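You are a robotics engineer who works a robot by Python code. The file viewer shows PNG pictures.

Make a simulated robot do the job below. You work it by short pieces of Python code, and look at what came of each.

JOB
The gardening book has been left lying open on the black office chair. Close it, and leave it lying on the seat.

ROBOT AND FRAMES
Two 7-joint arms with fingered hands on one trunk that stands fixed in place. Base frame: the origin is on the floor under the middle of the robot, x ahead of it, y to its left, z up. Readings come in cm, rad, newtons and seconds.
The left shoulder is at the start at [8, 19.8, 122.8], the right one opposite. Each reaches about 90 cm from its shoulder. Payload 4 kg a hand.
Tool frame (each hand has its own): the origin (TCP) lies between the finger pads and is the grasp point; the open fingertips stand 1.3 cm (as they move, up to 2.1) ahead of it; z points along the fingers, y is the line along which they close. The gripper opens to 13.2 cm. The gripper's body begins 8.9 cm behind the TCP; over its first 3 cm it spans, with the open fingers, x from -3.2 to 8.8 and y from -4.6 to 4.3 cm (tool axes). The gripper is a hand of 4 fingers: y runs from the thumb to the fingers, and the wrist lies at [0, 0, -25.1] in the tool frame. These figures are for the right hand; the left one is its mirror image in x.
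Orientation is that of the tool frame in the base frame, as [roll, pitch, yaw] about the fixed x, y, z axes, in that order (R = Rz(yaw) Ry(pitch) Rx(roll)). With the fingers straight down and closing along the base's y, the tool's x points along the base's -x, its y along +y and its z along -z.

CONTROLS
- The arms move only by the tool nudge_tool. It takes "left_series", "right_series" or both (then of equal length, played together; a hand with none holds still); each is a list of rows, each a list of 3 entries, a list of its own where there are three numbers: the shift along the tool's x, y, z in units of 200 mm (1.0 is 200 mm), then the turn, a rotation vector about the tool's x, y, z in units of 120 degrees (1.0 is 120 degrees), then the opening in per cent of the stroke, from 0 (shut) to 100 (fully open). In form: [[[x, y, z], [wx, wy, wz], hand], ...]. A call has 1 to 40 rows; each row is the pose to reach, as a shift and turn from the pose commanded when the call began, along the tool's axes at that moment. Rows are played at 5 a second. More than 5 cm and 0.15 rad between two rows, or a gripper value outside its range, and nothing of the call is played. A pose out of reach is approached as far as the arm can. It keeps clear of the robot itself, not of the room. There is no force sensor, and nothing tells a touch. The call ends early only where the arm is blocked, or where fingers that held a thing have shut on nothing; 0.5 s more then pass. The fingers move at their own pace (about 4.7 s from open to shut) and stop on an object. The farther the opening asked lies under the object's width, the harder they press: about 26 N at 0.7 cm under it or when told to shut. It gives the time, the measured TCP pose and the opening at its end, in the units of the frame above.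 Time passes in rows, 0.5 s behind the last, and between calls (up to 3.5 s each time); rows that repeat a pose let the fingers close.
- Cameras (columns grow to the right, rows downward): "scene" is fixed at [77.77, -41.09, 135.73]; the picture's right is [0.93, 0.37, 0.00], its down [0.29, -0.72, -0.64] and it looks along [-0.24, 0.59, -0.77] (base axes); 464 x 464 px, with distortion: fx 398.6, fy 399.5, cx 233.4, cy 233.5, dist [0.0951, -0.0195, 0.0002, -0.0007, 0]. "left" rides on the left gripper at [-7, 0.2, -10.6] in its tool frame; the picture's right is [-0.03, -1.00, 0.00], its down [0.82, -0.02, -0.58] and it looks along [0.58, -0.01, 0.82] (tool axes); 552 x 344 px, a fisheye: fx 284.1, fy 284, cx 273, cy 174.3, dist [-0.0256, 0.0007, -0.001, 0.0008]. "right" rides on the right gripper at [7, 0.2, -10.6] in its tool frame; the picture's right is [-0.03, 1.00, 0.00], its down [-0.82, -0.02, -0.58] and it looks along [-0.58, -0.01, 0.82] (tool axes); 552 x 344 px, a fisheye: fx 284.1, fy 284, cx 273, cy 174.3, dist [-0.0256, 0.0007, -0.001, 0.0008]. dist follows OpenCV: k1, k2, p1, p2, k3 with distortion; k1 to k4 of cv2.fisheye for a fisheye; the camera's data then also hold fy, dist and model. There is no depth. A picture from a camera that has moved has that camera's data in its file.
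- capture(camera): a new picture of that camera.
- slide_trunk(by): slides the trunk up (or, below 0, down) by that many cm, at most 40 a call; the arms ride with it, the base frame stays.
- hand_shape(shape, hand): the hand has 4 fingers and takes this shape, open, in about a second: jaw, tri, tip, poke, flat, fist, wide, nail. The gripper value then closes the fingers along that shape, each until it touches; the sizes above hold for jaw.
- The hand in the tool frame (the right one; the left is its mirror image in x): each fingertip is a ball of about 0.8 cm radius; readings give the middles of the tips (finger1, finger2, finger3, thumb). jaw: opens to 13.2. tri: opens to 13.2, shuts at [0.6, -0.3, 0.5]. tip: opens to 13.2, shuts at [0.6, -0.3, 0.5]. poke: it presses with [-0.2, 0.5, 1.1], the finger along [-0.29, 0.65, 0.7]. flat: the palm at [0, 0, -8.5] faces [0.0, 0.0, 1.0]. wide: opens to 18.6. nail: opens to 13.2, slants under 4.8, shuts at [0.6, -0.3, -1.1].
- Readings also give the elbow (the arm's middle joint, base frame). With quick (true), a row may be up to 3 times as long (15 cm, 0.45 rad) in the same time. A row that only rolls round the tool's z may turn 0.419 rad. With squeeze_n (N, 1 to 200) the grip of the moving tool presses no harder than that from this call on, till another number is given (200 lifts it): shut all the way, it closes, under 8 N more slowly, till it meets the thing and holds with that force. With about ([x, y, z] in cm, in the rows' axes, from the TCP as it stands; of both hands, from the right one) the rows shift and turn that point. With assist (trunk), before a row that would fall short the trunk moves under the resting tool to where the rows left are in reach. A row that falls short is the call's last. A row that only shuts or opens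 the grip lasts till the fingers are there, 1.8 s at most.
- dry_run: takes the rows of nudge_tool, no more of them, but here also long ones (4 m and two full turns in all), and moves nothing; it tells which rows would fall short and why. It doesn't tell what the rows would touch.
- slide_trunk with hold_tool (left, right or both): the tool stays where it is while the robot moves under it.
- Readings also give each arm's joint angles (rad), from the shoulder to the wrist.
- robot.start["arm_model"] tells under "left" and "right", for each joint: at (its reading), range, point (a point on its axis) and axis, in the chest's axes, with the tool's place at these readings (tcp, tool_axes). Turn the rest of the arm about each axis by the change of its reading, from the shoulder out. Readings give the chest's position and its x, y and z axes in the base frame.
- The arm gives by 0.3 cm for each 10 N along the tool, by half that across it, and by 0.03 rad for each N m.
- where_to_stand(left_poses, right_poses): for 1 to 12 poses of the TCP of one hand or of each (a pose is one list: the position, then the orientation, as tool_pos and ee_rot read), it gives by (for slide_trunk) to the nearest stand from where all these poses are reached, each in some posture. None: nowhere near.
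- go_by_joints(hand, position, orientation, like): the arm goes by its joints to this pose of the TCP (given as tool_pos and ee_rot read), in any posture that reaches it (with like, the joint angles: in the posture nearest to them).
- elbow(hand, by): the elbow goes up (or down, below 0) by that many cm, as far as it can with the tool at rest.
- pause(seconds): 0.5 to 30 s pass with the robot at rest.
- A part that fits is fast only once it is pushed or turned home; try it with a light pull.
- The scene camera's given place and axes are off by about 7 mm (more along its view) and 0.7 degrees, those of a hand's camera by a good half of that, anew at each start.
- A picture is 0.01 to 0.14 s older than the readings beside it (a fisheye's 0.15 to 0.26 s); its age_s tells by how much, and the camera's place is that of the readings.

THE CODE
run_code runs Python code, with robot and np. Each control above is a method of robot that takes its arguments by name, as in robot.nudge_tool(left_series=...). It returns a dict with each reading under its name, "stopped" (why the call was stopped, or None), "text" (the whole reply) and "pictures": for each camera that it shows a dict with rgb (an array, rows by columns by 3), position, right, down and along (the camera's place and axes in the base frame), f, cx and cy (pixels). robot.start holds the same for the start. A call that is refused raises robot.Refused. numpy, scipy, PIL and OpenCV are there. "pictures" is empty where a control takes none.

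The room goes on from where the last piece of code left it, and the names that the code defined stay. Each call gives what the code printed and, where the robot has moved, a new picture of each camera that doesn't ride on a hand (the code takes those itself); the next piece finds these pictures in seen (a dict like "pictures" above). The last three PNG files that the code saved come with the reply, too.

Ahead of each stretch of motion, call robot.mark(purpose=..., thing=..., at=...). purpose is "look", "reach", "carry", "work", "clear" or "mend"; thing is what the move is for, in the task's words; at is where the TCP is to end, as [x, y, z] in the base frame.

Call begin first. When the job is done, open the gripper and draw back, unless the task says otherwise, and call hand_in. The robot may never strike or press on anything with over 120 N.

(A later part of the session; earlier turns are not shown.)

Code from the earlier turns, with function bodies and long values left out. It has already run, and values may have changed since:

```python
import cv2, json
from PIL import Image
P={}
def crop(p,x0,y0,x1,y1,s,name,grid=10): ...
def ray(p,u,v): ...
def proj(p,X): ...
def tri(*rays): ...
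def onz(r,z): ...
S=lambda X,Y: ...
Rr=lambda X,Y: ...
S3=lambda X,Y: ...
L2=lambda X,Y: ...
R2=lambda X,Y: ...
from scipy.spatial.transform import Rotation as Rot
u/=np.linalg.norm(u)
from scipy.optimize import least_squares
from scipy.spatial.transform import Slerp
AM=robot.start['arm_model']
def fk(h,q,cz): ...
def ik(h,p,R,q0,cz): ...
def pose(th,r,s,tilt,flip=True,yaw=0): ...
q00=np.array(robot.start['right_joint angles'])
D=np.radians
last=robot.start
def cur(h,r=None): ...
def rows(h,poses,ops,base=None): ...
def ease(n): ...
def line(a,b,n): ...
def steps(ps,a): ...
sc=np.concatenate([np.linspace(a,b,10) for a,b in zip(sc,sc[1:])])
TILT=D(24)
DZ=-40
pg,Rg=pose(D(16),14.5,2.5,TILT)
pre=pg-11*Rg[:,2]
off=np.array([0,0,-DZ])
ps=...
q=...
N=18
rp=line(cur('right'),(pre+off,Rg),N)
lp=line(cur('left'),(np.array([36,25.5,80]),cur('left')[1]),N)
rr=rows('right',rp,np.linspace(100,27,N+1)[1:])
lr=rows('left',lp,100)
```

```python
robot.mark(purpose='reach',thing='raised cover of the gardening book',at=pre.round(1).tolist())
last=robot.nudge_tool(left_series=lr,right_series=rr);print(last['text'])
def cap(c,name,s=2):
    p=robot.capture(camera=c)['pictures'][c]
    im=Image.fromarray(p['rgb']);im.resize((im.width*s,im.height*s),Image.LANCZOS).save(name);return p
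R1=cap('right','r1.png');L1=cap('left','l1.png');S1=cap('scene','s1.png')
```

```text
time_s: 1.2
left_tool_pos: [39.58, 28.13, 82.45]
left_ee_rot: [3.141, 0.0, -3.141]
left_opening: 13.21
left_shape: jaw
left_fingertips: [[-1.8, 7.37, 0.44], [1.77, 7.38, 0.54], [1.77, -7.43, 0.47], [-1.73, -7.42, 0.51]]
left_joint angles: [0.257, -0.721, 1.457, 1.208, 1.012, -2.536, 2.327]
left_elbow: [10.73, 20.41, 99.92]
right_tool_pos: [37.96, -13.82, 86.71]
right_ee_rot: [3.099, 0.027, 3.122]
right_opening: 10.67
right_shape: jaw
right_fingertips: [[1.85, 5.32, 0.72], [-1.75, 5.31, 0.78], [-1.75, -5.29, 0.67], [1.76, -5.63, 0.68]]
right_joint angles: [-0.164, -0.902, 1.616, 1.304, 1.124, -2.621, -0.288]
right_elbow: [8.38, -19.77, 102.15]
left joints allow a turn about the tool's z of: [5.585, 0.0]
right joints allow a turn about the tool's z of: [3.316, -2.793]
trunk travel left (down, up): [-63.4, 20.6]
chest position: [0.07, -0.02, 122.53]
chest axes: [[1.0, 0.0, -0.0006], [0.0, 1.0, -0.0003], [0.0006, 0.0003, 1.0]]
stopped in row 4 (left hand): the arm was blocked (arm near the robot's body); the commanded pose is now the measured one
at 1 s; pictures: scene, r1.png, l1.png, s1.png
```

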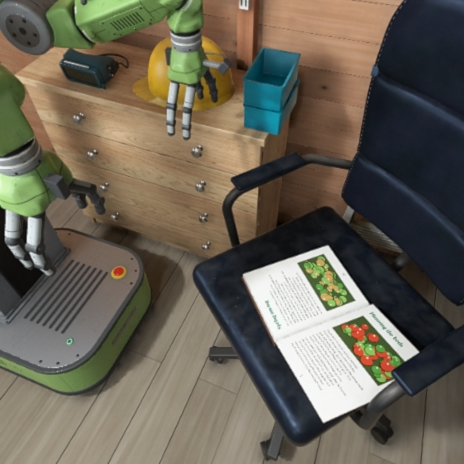

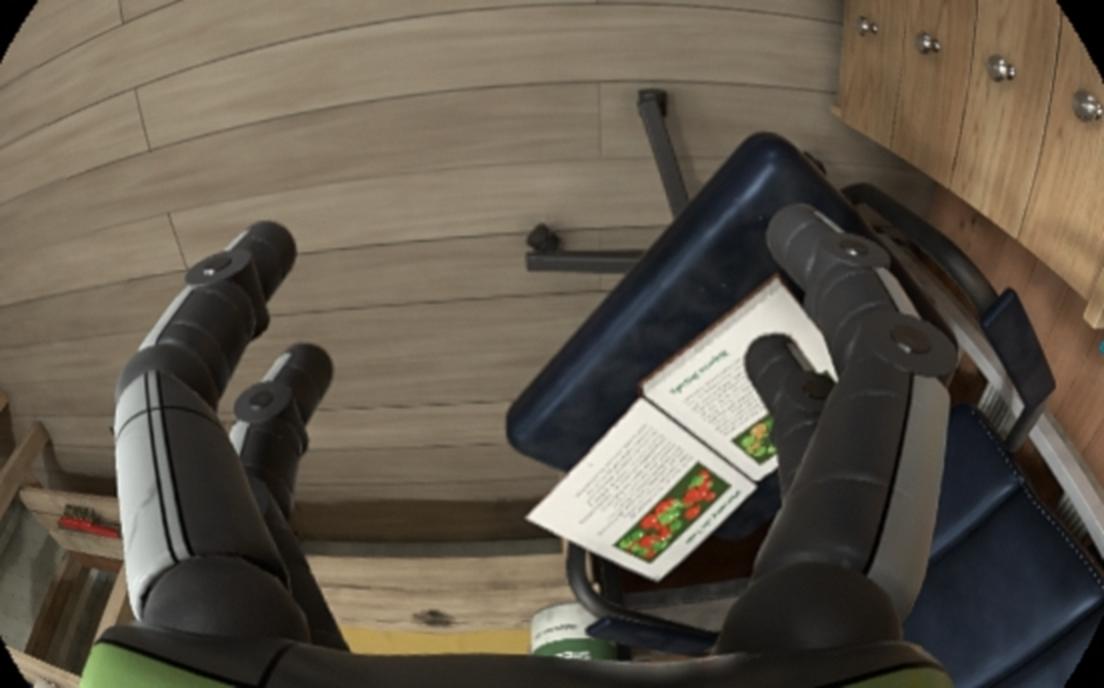

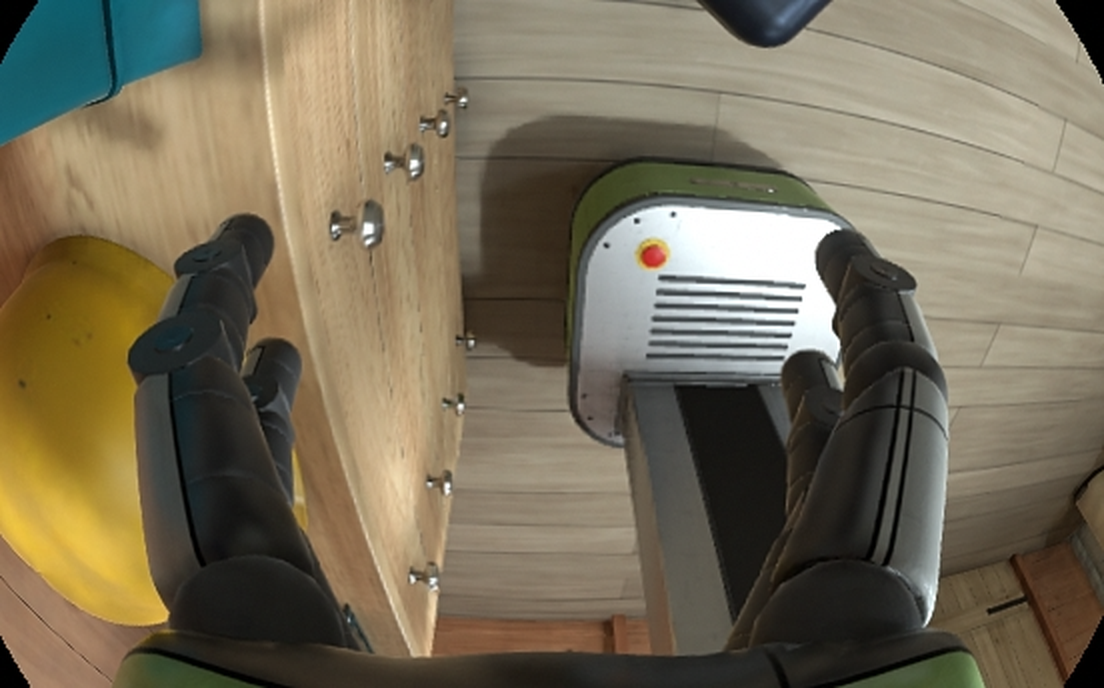

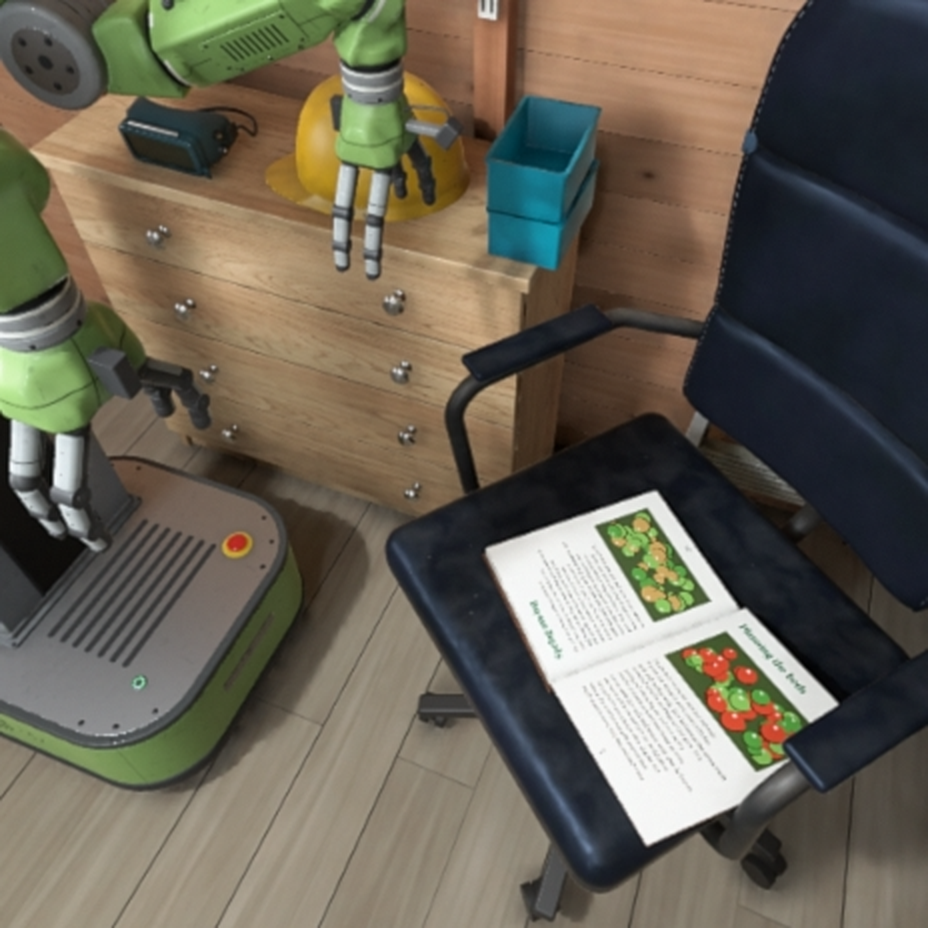

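```python
pl,Rl=cur('left');ql=np.array(last['left_joint angles'])
for t in [(36,23.5,76),(33,23.5,76),(30,23.5,76),(36,23.5,80),(36,23.5,83),(39.6,24,82.4),(39.6,24,85),(39.6,28,85),(39.6,28,78),(33,23.5,73)]:
    t=np.array(t,float)
    lp=[(pl+(t-pl)*np.array([e**2.5,e,e]),Rl) for e in ease(12)]
    q,_,_=ik('left',t,Rl,ql,122.53)
    print(t,q.round(2),fk('left',q,122.53)[2][2].round(1),robot.dry_run(left_series=rows('left',lp,100))['text'].split('\n')[0][:150])
```

```text
[36.  23.5 76. ] [ 0.14 -0.83  1.25  1.39  0.83 -2.28  2.26] [ -4.3  18.  111.3] every row is in reach
[33.  23.5 76. ] [ 0.15 -0.94  1.23  1.51  0.82 -2.27  2.24] [ -5.4  17.6 112.7] every row is in reach
[30.  23.5 76. ] [ 0.17 -1.04  1.2   1.63  0.8  -2.24  2.2 ] [ -6.2  17.2 114. ] left hand would fall short: row 9 (row 9: the arm would meet the robot's body; short by 1.0 cm and 0.0 rad; another posture of the arm reaches the las
[36.  23.5 80. ] [ 0.14 -0.89  1.38  1.4   0.93 -2.43  2.37] [ -4.9  17.9 111.9] left hand would fall short: row 9 (row 9: the arm would meet the robot's body; short by 0.8 cm and 0.0 rad; another posture of the arm reaches the las
[36.  23.5 83. ] [ 0.14 -0.94  1.5   1.38  1.01 -2.53  2.44] [ -5.4  17.8 112.6] left hand would fall short: row 8, 9, 10, 11, 12 (row 8: the arm would meet the robot's body; short by 0.9 cm and 0.0 rad; another posture of the arm 
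[39.6 24.  82.4] [ 0.14 -0.77  1.48  1.22  0.99 -2.51  2.43] [ -3.5  18.1 110.4] every row is in reach
[39.6 24.  85. ] [ 0.14 -0.81  1.6   1.18  1.05 -2.59  2.49] [ -4.   18.  110.9] every row is in reach
[39.6 28.  85. ] [ 0.26 -0.76  1.57  1.16  1.07 -2.61  2.38] [ -3.1  16.7 110.3] every row is in reach
[39.6 28.  78. ] [ 0.26 -0.66  1.28  1.24  0.89 -2.37  2.2 ] [ -2.   17.  109.3] every row is in reach
[33.  23.5 73. ] [ 0.15 -0.91  1.17  1.47  0.74 -2.14  2.16] [ -5.1  17.7 112.2] every row is in reach
at 1 s; pictures: scene
```

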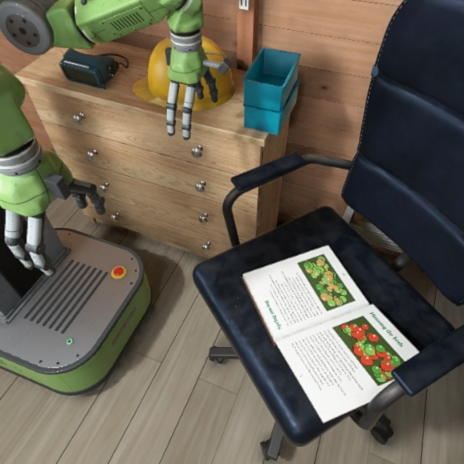

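```python
N=16
t=np.array([36,24,75.])
lp=[(pl+(t-pl)*np.array([e**2,e,np.sin(np.pi/2*(i+1)/N)]),Rl) for i,e in enumerate(ease(N))]
rp=line(cur('right'),(pre+off,Rg),N);print(steps(rp,cur('right')))
rr=rows('right',rp,np.linspace(80,27,N+1)[1:]);lr=rows('left',lp,100)
d=robot.dry_run(left_series=lr,right_series=rr)['text'];print(d)
if d.startswith('every'):
    last=robot.nudge_tool(left_series=lr,right_series=rr);print(last['text'])
    R2p=cap('right','r1.png');L2p=cap('left','l1.png');S2p=cap('scene','s1.png')
```

```text
(np.float64(3.791602467926676), 0.11191881779906035)
every row is in reach
left fingertips at the last pose, as now bent (base frame): [[37.7, 31.3, 74.5], [34.1, 31.3, 74.5], [34.1, 16.5, 74.5], [37.7, 16.5, 74.5]]
right fingertips at the last pose, as now bent (base frame): [[75.7, -14.0, 103.7], [78.4, -16.2, 104.6], [77.5, -21.1, 95.5], [74.7, -19.1, 94.4]]
time_s: 2.7
left_tool_pos: [39.54, 27.44, 79.74]
left_ee_rot: [3.141, 0.0, -3.141]
left_opening: 13.21
left_shape: jaw
left_fingertips: [[-1.8, 7.37, 0.44], [1.77, 7.38, 0.54], [1.77, -7.43, 0.47], [-1.73, -7.42, 0.51]]
left_joint angles: [0.239, -0.721, 1.407, 1.201, 0.925, -2.421, 2.257]
left_elbow: [10.3, 20.24, 98.9]
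right_tool_pos: [42.96, -14.43, 88.54]
right_ee_rot: [2.968, 0.091, 3.059]
right_opening: 4.83
right_shape: jaw
right_fingertips: [[1.78, 2.59, 0.27], [-1.77, 2.59, 0.29], [-1.82, -2.61, 0.35], [1.82, -3.17, 0.44]]
right_joint angles: [-0.037, -0.719, 1.574, 1.23, 1.227, -2.587, -0.328]
right_elbow: [11.99, -19.25, 101.48]
left joints allow a turn about the tool's z of: [5.585, 0.0]
right joints allow a turn about the tool's z of: [3.316, -2.793]
trunk travel left (down, up): [-63.2, 20.8]
chest position: [0.05, 0.15, 122.21]
chest axes: [[1.0, 0.0, -0.0003], [0.0, 1.0, -0.0004], [0.0003, 0.0004, 1.0]]
stopped in row 6 (left hand): the arm was blocked (arm near the robot's body); the commanded pose is now the measured one
at 3 s; pictures: scene, r1.png, l1.png, s1.png
```

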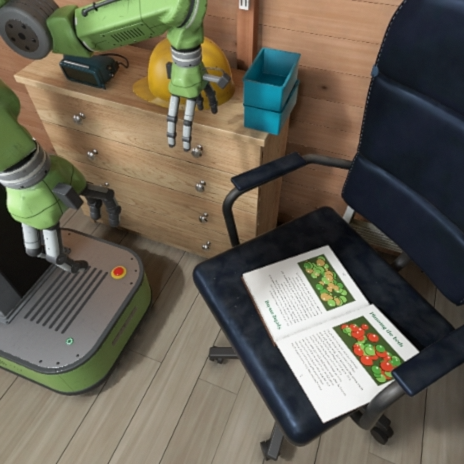

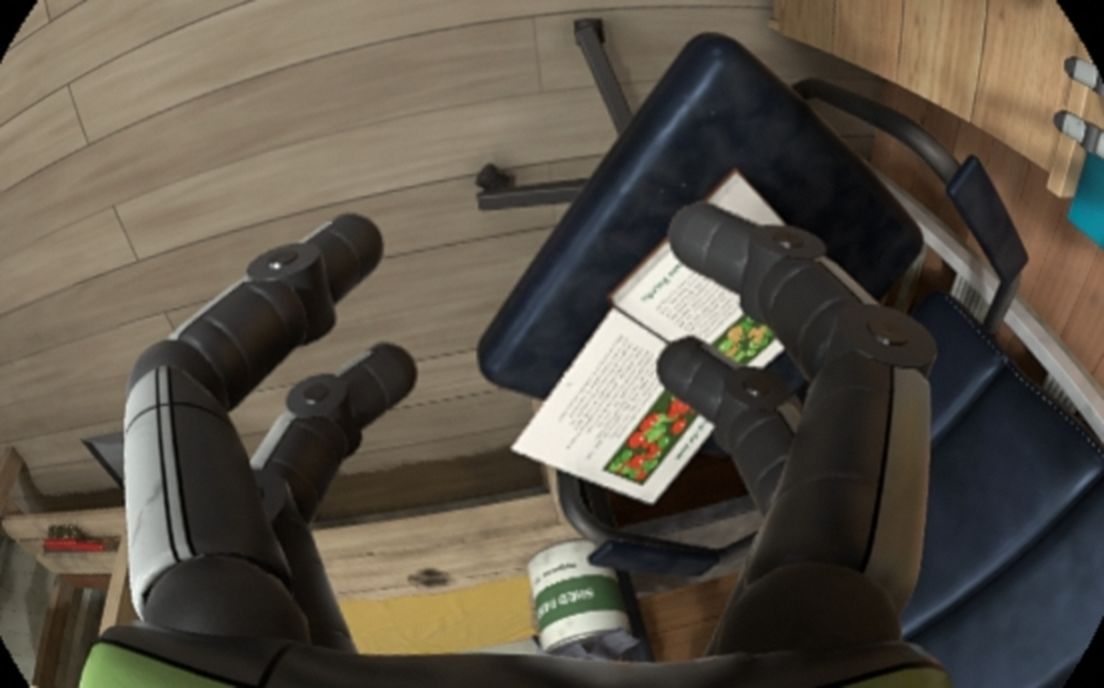

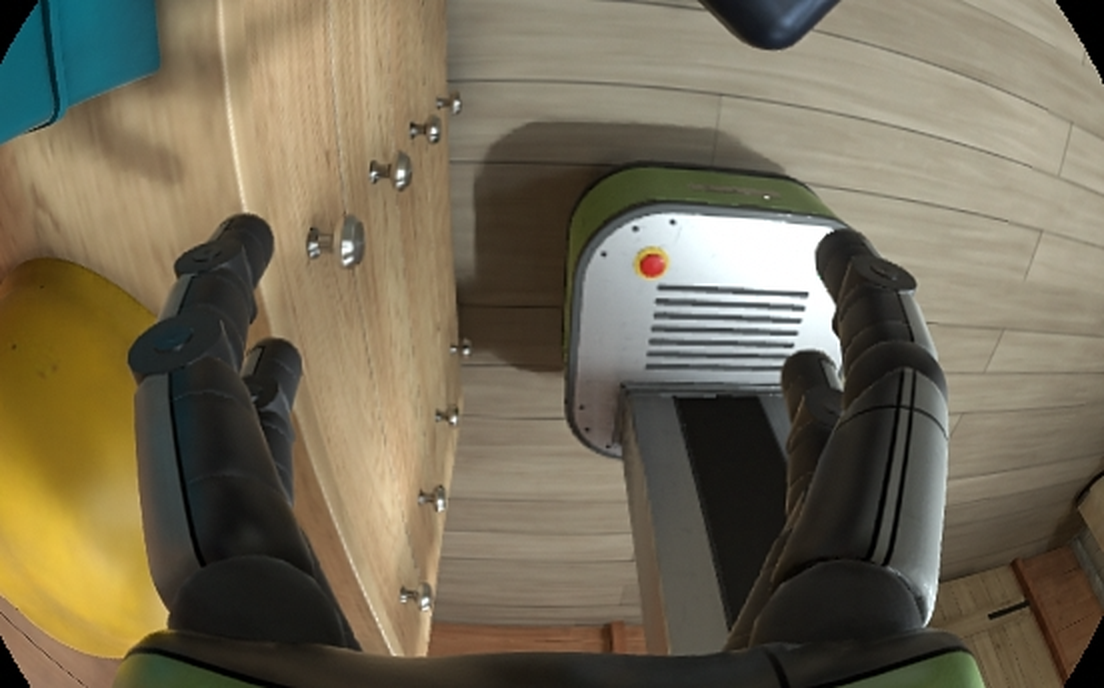

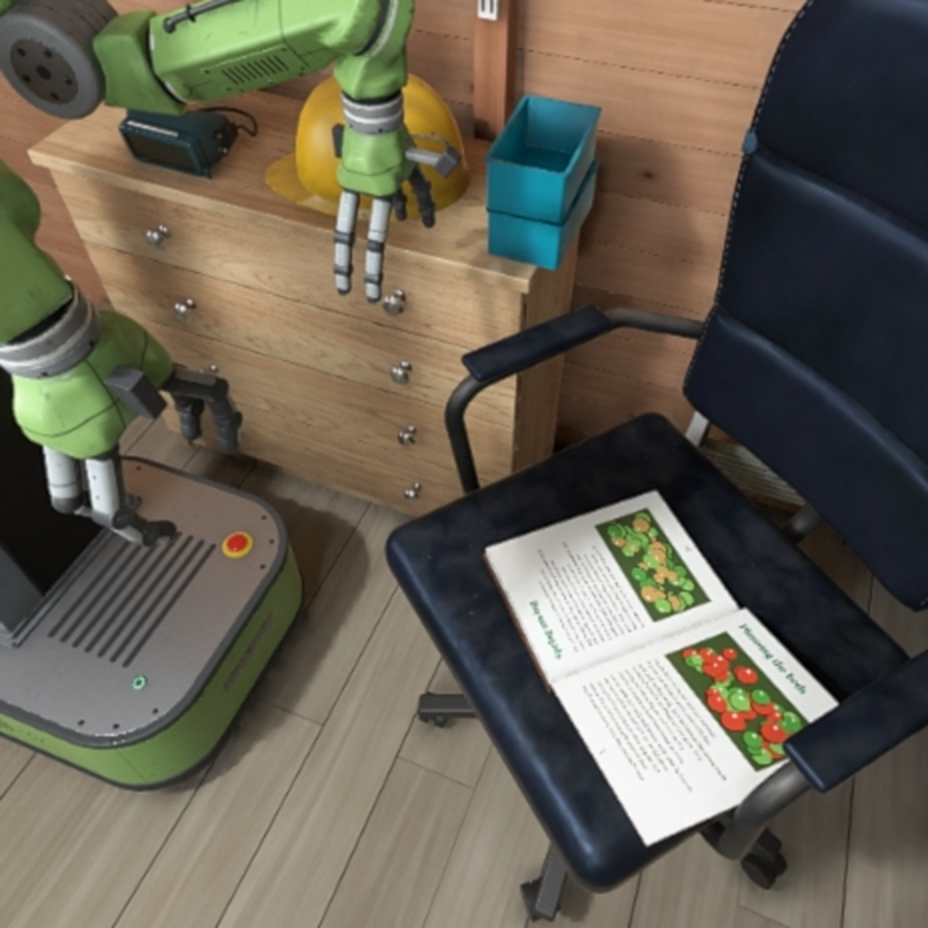

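```python
pl,Rl=cur('left');ql=np.array(last['left_joint angles']);cz=last['chest position'][2]
def ikfix(h,p,R,q0,cz,j,val):
    lo,hi=np.array(AM[h]['range']).T
    def f(q):
        a,b,_=fk(h,q,cz)
        return np.r_[a-p,30*Rot.from_matrix(b@R.T).as_rotvec(),30*(q[j]-val)]
    s=least_squares(f,np.clip(q0,lo+1e-3,hi-1e-3),bounds=(lo,hi));return s.x,s.cost
for t in [(36,25,80),(36,25,77),(37,25,77),(36,25,74)]:
  for j2 in (-0.68,-0.6,-0.5,-0.3):
    q,c=ikfix('left',np.array(t,float),Rl,ql,cz,1,j2);print(t,q.round(2),round(c,4),fk('left',q,cz)[2][[2,3,5]].round(1).tolist())
```

```text
(36, 25, 80) [ 0.19 -0.68  1.09  1.61  1.16 -2.72  2.55] 0.0 [[-2.3, 17.7, 109.2], [7.4, 19.6, 95.2], [36.0, 25.0, 105.1]]
(36, 25, 80) [ 0.19 -0.6   0.96  1.7   1.3  -2.86  2.68] 0.0002 [[-1.3, 17.9, 108.4], [7.9, 19.6, 93.9], [36.0, 25.0, 105.1]]
(36, 25, 80) [ 0.19 -0.51  0.81  1.79  1.3  -2.86  2.68] 0.7215 [[-0.1, 18.1, 107.6], [8.1, 19.7, 92.6], [36.0, 25.0, 104.3]]
(36, 25, 80) [ 0.19 -0.33  0.41  2.04  1.3  -2.86  2.68] 4.7934 [[2.8, 18.7, 106.3], [7.7, 19.6, 89.9], [35.1, 24.8, 102.9]]
(36, 25, 77) [ 0.19 -0.68  1.03  1.58  0.99 -2.51  2.38] 0.0 [[-2.3, 17.7, 109.2], [6.7, 19.4, 94.7], [36.0, 25.0, 102.1]]
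(36, 25, 77) [ 0.19 -0.6   0.9   1.67  1.07 -2.6   2.45] 0.0 [[-1.3, 17.9, 108.4], [7.1, 19.5, 93.4], [36.0, 25.0, 102.1]]
(36, 25, 77) [ 0.19 -0.5   0.74  1.78  1.18 -2.73  2.56] 0.0 [[0.1, 18.2, 107.5], [7.5, 19.6, 92.0], [36.0, 25.0, 102.1]]
(36, 25, 77) [ 0.19 -0.31  0.38  2.    1.3  -2.86  2.68] 0.4307 [[3.1, 18.7, 106.2], [7.8, 19.6, 89.7], [35.7, 24.9, 101.5]]
(37, 25, 77) [ 0.18 -0.68  1.09  1.5   0.96 -2.47  2.35] 0.0 [[-2.3, 17.8, 109.2], [7.5, 19.6, 95.2], [37.0, 25.0, 102.1]]
(37, 25, 77) [ 0.18 -0.6   0.96  1.6   1.03 -2.56  2.43] 0.0 [[-1.3, 18.0, 108.4], [7.9, 19.6, 93.9], [37.0, 25.0, 102.1]]
(37, 25, 77) [ 0.18 -0.5   0.79  1.71  1.14 -2.69  2.53] 0.0 [[0.1, 18.2, 107.5], [8.3, 19.7, 92.5], [37.0, 25.0, 102.1]]
(37, 25, 77) [ 0.18 -0.31  0.44  1.94  1.3  -2.86  2.69] 0.2402 [[3.1, 18.8, 106.2], [8.9, 19.8, 90.1], [36.9, 25.0, 101.6]]
(36, 25, 74) [ 0.19 -0.68  1.    1.53  0.87 -2.34  2.25] 0.0 [[-2.3, 17.7, 109.2], [6.2, 19.3, 94.3], [36.0, 25.0, 99.1]]
(36, 25, 74) [ 0.19 -0.6   0.86  1.63  0.92 -2.42  2.31] 0.0 [[-1.3, 17.9, 108.4], [6.4, 19.4, 93.1], [36.0, 25.0, 99.1]]
(36, 25, 74) [ 0.19 -0.5   0.69  1.75  0.99 -2.51  2.38] 0.0 [[0.1, 18.2, 107.5], [6.7, 19.4, 91.7], [36.0, 25.0, 99.1]]
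(36, 25, 74) [ 0.19 -0.3   0.34  1.97  1.13 -2.68  2.52] 0.0 [[3.2, 18.8, 106.2], [7.3, 19.5, 89.5], [36.0, 25.0, 99.1]]
at 3 s; pictures: none, as the robot has not moved
```

```python
t=np.array([36,25,76.]);q,c=ikfix('left',t,Rl,ql,cz,1,-0.55)
robot.mark(purpose='clear',thing='left hand, out of the way of the chair armrest',at=t.tolist())
last=robot.go_by_joints(hand='left',position=t.tolist(),orientation=last['left_ee_rot'],like=q.tolist());print(last['text'])
if not last['stopped']:
    robot.mark(purpose='reach',thing='raised cover of the gardening book',at=pre.round(1).tolist())
    N=14;rp=line(cur('right'),(pre+off,Rg),N);print(steps(rp,cur('right')))
    last=robot.nudge_tool(right_series=rows('right',rp,30));print(last['text'])
    R3p=cap('right','r1.png');L3p=cap('left','l1.png');S3p=cap('scene','s1.png')
```

```text
time_s: 4.2
left_tool_pos: [39.61, 27.39, 79.61]
left_ee_rot: [3.141, 0.0, -3.141]
left_opening: 13.21
left_shape: jaw
left_fingertips: [[-1.8, 7.37, 0.44], [1.77, 7.38, 0.54], [1.77, -7.43, 0.47], [-1.73, -7.42, 0.51]]
left_joint angles: [0.234, -0.716, 1.389, 1.223, 0.937, -2.438, 2.274]
left_elbow: [10.42, 20.44, 98.55]
right_tool_pos: [42.81, -14.43, 88.31]
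right_ee_rot: [2.969, 0.088, 3.058]
right_opening: 7.86
right_shape: jaw
right_fingertips: [[1.83, 4.7, 0.48], [-1.86, 4.66, 0.46], [-1.79, -4.67, 0.5], [1.77, -4.77, 0.54]]
right_joint angles: [-0.037, -0.731, 1.6, 1.21, 1.222, -2.58, -0.333]
right_elbow: [11.94, -19.43, 101.37]
trunk travel left (down, up): [-63.0, 21.0]
chest position: [0.18, 0.08, 122.02]
chest axes: [[1.0, 0.0, -0.0014], [0.0, 1.0, -0.0002], [0.0014, 0.0002, 1.0]]
stopped (left hand): the arm was blocked (arm near the robot's body); the commanded pose is now the measured one
at 4 s; pictures: scene
```

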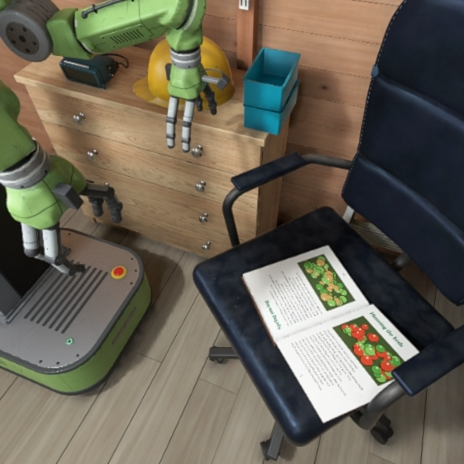

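```python
pl,Rl=cur('left');ql=np.array(last['left_joint angles']);cz=last['chest position'][2]
wr=pl-25.1*Rl[:,2]
wr2=wr+np.array([1.3,0.4,-2.8]);Rl2=Rot.from_rotvec([D(-7),D(13),0]).as_matrix()@Rl
pl2=wr2+25.1*Rl2[:,2];print(pl2,'camera front',pl2+Rl2@[-8.8,0,-10.6],'finger',pl2+Rl2@[0,8.2,-4])
q,_,_=ik('left',pl2,Rl2,ql,cz);print(q.round(2),fk('left',ql,cz)[2][[2,3]].round(1).tolist(),fk('left',q,cz)[2][[2,3]].round(1).tolist())
Sx=robot.capture(camera='scene')['pictures']['scene']
a=np.array(Image.fromarray(Sx['rgb']).crop((0,0,260,300)).resize((260*5,300*5),Image.BICUBIC)).copy()
for h in('left','right'):
    p,R=cur(h)
    for x in proj(Sx,[p+R@t for t in last[h+'_fingertips']]+[p+R@[-7 if h=='left' else 7,0.2,-10.6]]): cv2.circle(a,tuple(((x+0.5)*5).astype(int).tolist()),5,(255,0,0),2)
Image.fromarray(a).save('a.png')
```

```text
[35.27760891 24.75717403 77.63700552] camera front [46.2308958  25.91556825 85.91248914] finger [36.05853247 33.37791387 80.52023338]
[ 0.24 -0.75  1.56  0.92  1.14 -2.61  2.42] [[-2.7, 17.1, 109.4], [10.3, 20.2, 98.5]] [[-3.1, 16.9, 109.8], [11.1, 20.4, 100.7]]
at 4 s; pictures: a.png
```

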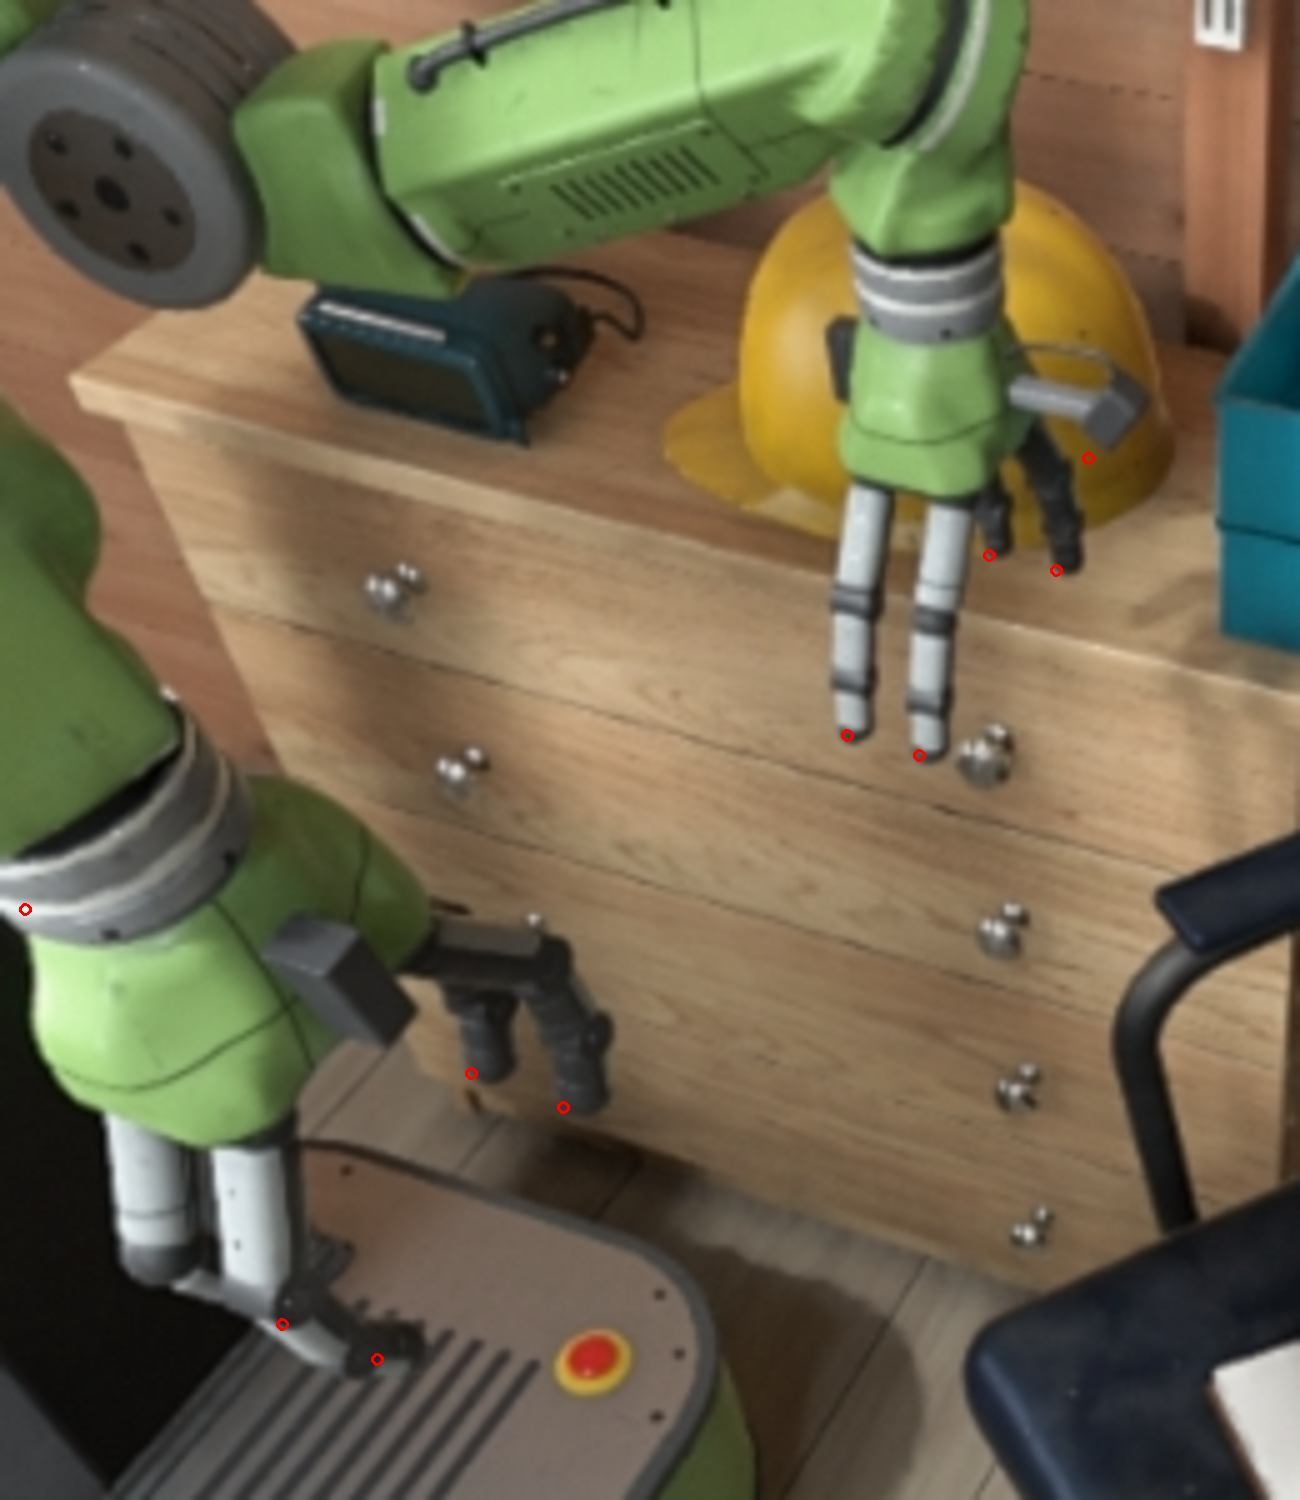

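```python
N=12;t=pl+np.array([1.5,0.2,-1.0])
lp=[(pl+(t-pl)*min(1,(i+1)/3),Rl@Rot.from_rotvec([0,0,D(179)*e]).as_matrix()) for i,e in enumerate(ease(N))]
print(steps(lp,cur('left')))
lr=rows('left',lp,100)
d=robot.dry_run(left_series=lr)['text'];print(d)
if d.startswith('every'):
    robot.mark(purpose='clear',thing='left hand, out of the way of the chair armrest',at=t.round(1).tolist())
    last=robot.nudge_tool(left_series=lr);print(last['text'])
    if not last['stopped']:
        robot.mark(purpose='reach',thing='raised cover of the gardening book',at=pre.round(1).tolist())
        N=14;rp=line(cur('right'),(pre+off,Rg),N);print(steps(rp,cur('right')))
        last=robot.nudge_tool(right_series=rows('right',rp,30));print(last['text'])
        R3p=cap('right','r1.png');L3p=cap('left','l1.png');S3p=cap('scene','s1.png')
```

```text
(np.float64(0.6046119049072404), 0.3869015180954563)
every row is in reach
left fingertips at the last pose, as now bent (base frame): [[39.3, 20.1, 78.1], [42.9, 20.1, 78.1], [42.6, 34.9, 78.1], [39.0, 34.8, 78.1]]
Traceback (most recent call last):
  File "code15", line 9, in <module>
    last=robot.nudge_tool(left_series=lr);print(last['text'])
Refused: row 2 steps farther than a row can; nothing moved
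at 4 s; pictures: scene
```

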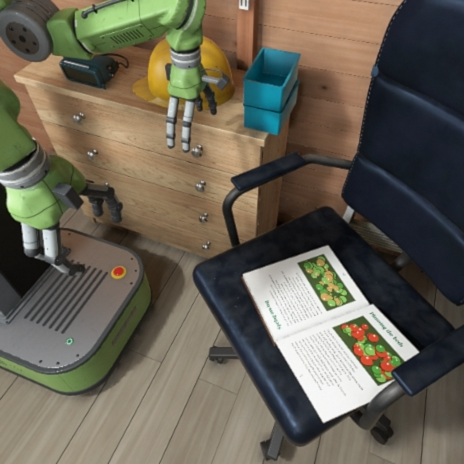

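```python
ang=np.cumsum([0.04,0.14,0.3,0.39,0.39,0.39,0.39,0.39,0.36,0.24,0.09]);print(ang[-1])
lp=[(pl+(t-pl)*min(1,(i+1)/2),Rl@Rot.from_rotvec([0,0,a]).as_matrix()) for i,a in enumerate(ang)]
lr=rows('left',lp,100)
for r_,a in zip(lr,ang): r_[1]=[0.0,0.0,float(a/D(120))]
last=robot.nudge_tool(left_series=lr);print(last['text'])
if not last['stopped']:
    robot.mark(purpose='reach',thing='raised cover of the gardening book',at=pre.round(1).tolist())
    N=14;rp=line(cur('right'),(pre+off,Rg),N);print(steps(rp,cur('right')))
    last=robot.nudge_tool(right_series=rows('right',rp,30));print(last['text'])
    R3p=cap('right','r1.png');L3p=cap('left','l1.png');S3p=cap('scene','s1.png')
```

```text
3.12
time_s: 7.4
left_tool_pos: [40.94, 27.41, 78.61]
left_ee_rot: [3.138, 0.004, 0.02]
left_opening: 13.21
left_shape: jaw
left_fingertips: [[-1.8, 7.37, 0.44], [1.77, 7.38, 0.54], [1.77, -7.43, 0.47], [-1.73, -7.42, 0.51]]
left_joint angles: [0.232, -0.456, 1.002, 1.436, 1.087, -2.627, -0.696]
left_elbow: [12.37, 20.78, 94.72]
right_tool_pos: [42.77, -14.43, 88.32]
right_ee_rot: [2.969, 0.088, 3.058]
right_opening: 7.86
right_shape: jaw
right_fingertips: [[1.83, 4.7, 0.48], [-1.86, 4.66, 0.46], [-1.79, -4.67, 0.5], [1.77, -4.77, 0.54]]
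right_joint angles: [-0.037, -0.717, 1.566, 1.234, 1.22, -2.58, -0.335]
right_elbow: [12.13, -19.73, 101.39]
left joints allow a turn about the tool's z of: [2.443, -2.269]
trunk travel left (down, up): [-63.0, 21.0]
chest position: [0.26, 0.03, 122.39]
chest axes: [[1.0, 0.0, -0.0013], [0.0, 1.0, -0.0002], [0.0013, 0.0002, 1.0]]
(np.float64(3.7827974051139845), 0.11132369852082927)
time_s: 11.1
left_tool_pos: [40.92, 27.45, 78.64]
left_ee_rot: [3.14, 0.004, 0.021]
left_opening: 13.21
left_shape: jaw
left_fingertips: [[-1.8, 7.37, 0.44], [1.77, 7.38, 0.54], [1.77, -7.43, 0.47], [-1.73, -7.42, 0.51]]
left_joint angles: [0.234, -0.482, 1.047, 1.414, 1.082, -2.618, -0.705]
left_elbow: [12.22, 20.68, 95.12]
right_tool_pos: [76.32, -17.89, 100.32]
right_ee_rot: [2.004, 0.258, 2.452]
right_opening: 3.91
right_shape: jaw
right_fingertips: [[1.76, 2.78, 0.54], [-1.74, 2.7, 0.48], [-1.83, -2.71, 0.48], [1.82, -2.68, 0.45]]
right_joint angles: [0.265, 0.398, 0.785, 0.735, 1.398, -1.494, -0.86]
right_elbow: [30.52, -26.05, 103.79]
right joints allow a turn about the tool's z of: [4.014, -2.269]
trunk travel left (down, up): [-63.0, 21.0]
chest position: [0.39, -0.14, 122.29]
chest axes: [[1.0, 0.0, -0.0024], [0.0, 1.0, 0.0002], [0.0024, -0.0002, 1.0]]
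at 11 s; pictures: scene, r1.png, l1.png, s1.png
```

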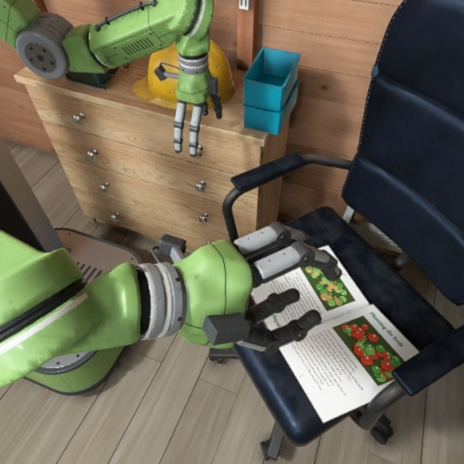

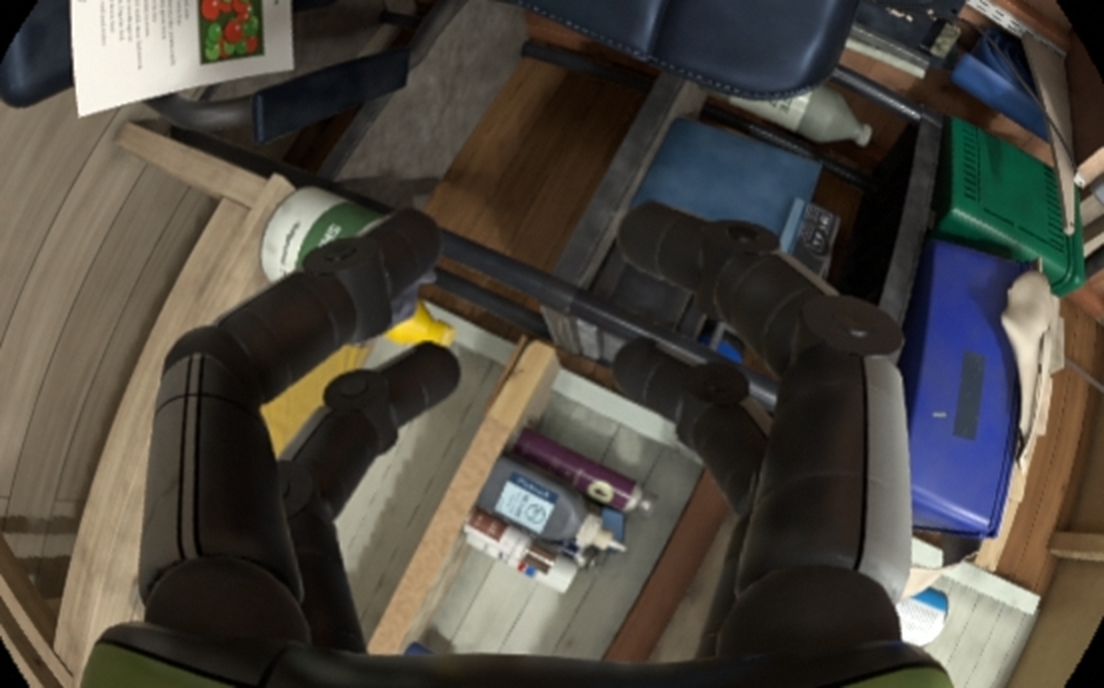

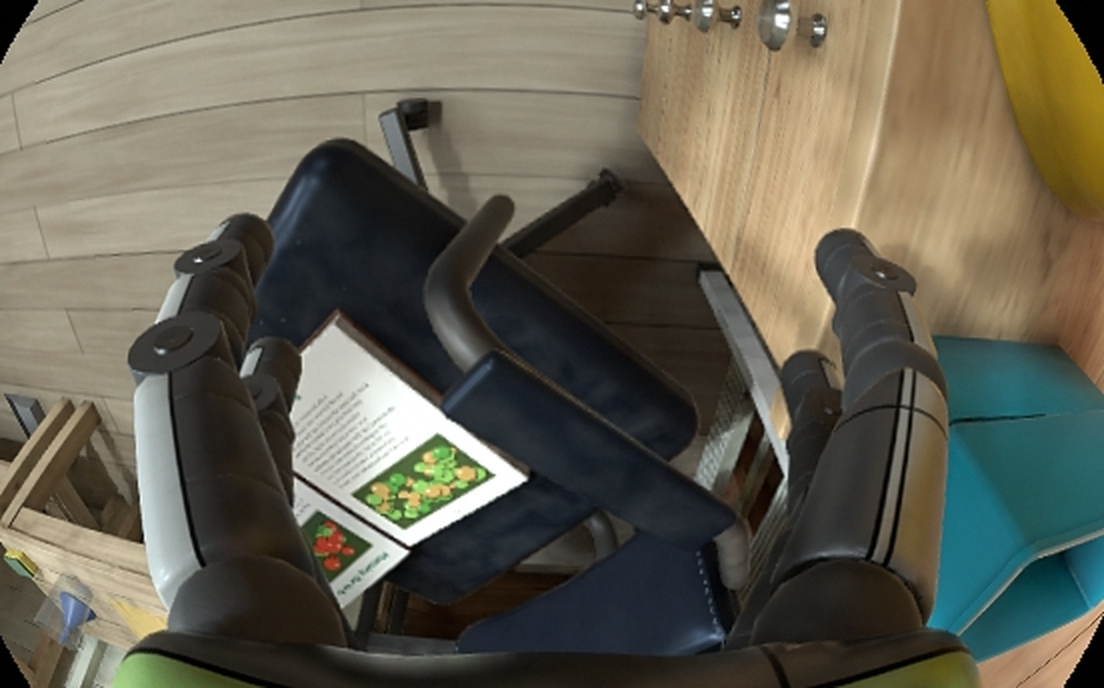

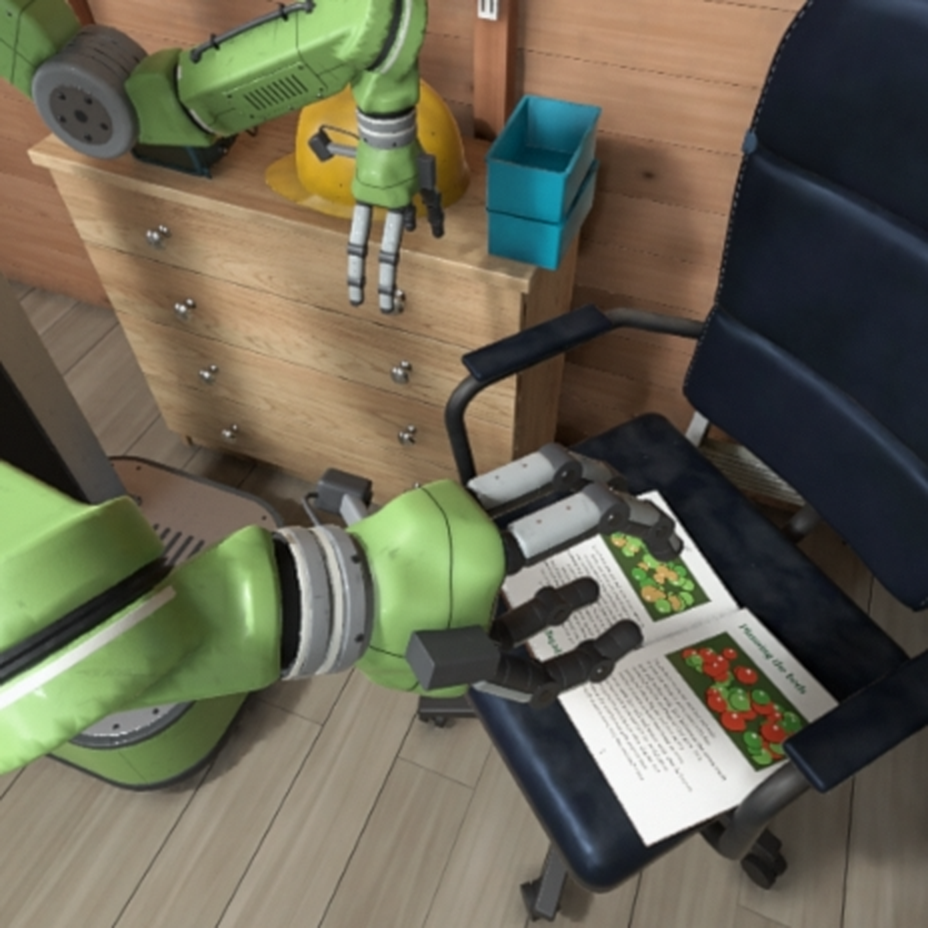

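```python
L3=lambda X,Y:ray(L3p,X/2-0.5,Y/2-0.5)
A,e=tri(S3(696,538),R2(1018,334),L3(493,350));print('pad corner',A.round(1),e)
print('tube',onz(L3(440,280),60).round(1),onz(L3(500,200),45).round(1),'seat corner',onz(L3(338,140),46).round(1))
print('knob',tri(L2(372,225),L3(775,22)),tri(L2(384,225),L3(760,22)))
if A[0]>48.5:
    last=robot.slide_trunk(by=-40);print(last['text'])
    R4p=cap('right','r1.png');L4p=cap('left','l1.png');S4p=cap('scene','s1.png')
```

```text
pad corner [49.7 25.8 67.6] [0.98, 0.5, 0.55]
tube [49.8 21.6 60. ] [50.2 24.  45. ] seat corner [44.6 10.8 46. ]
knob (array([33.35053901, 38.72810204, 61.04383534]), [0.2, 0.2]) (array([33.52396682, 37.77371429, 61.49755424]), [0.22, 0.22])
time_s: 17.1
left_tool_pos: [40.87, 27.46, 38.69]
left_ee_rot: [3.138, 0.004, 0.02]
left_opening: 13.21
left_shape: jaw
left_fingertips: [[-1.8, 7.37, 0.44], [1.77, 7.38, 0.54], [1.77, -7.43, 0.47], [-1.73, -7.42, 0.51]]
left_joint angles: [0.232, -0.471, 1.028, 1.424, 1.084, -2.62, -0.7]
left_elbow: [12.09, 20.87, 55.2]
right_tool_pos: [76.28, -18.02, 60.55]
right_ee_rot: [2.003, 0.26, 2.45]
right_opening: 3.91
right_shape: jaw
right_fingertips: [[1.76, 2.78, 0.54], [-1.74, 2.7, 0.48], [-1.83, -2.71, 0.48], [1.82, -2.68, 0.45]]
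right_joint angles: [0.265, 0.4, 0.777, 0.74, 1.4, -1.494, -0.86]
right_elbow: [30.36, -25.99, 63.72]
trunk travel left (down, up): [-23.0, 61.0]
chest position: [0.09, -0.09, 82.34]
chest axes: [[1.0, 0.0, -0.0023], [0.0, 1.0, 0.0002], [0.0023, -0.0002, 1.0]]
at 17 s; pictures: scene, r1.png, l1.png, s1.png
```

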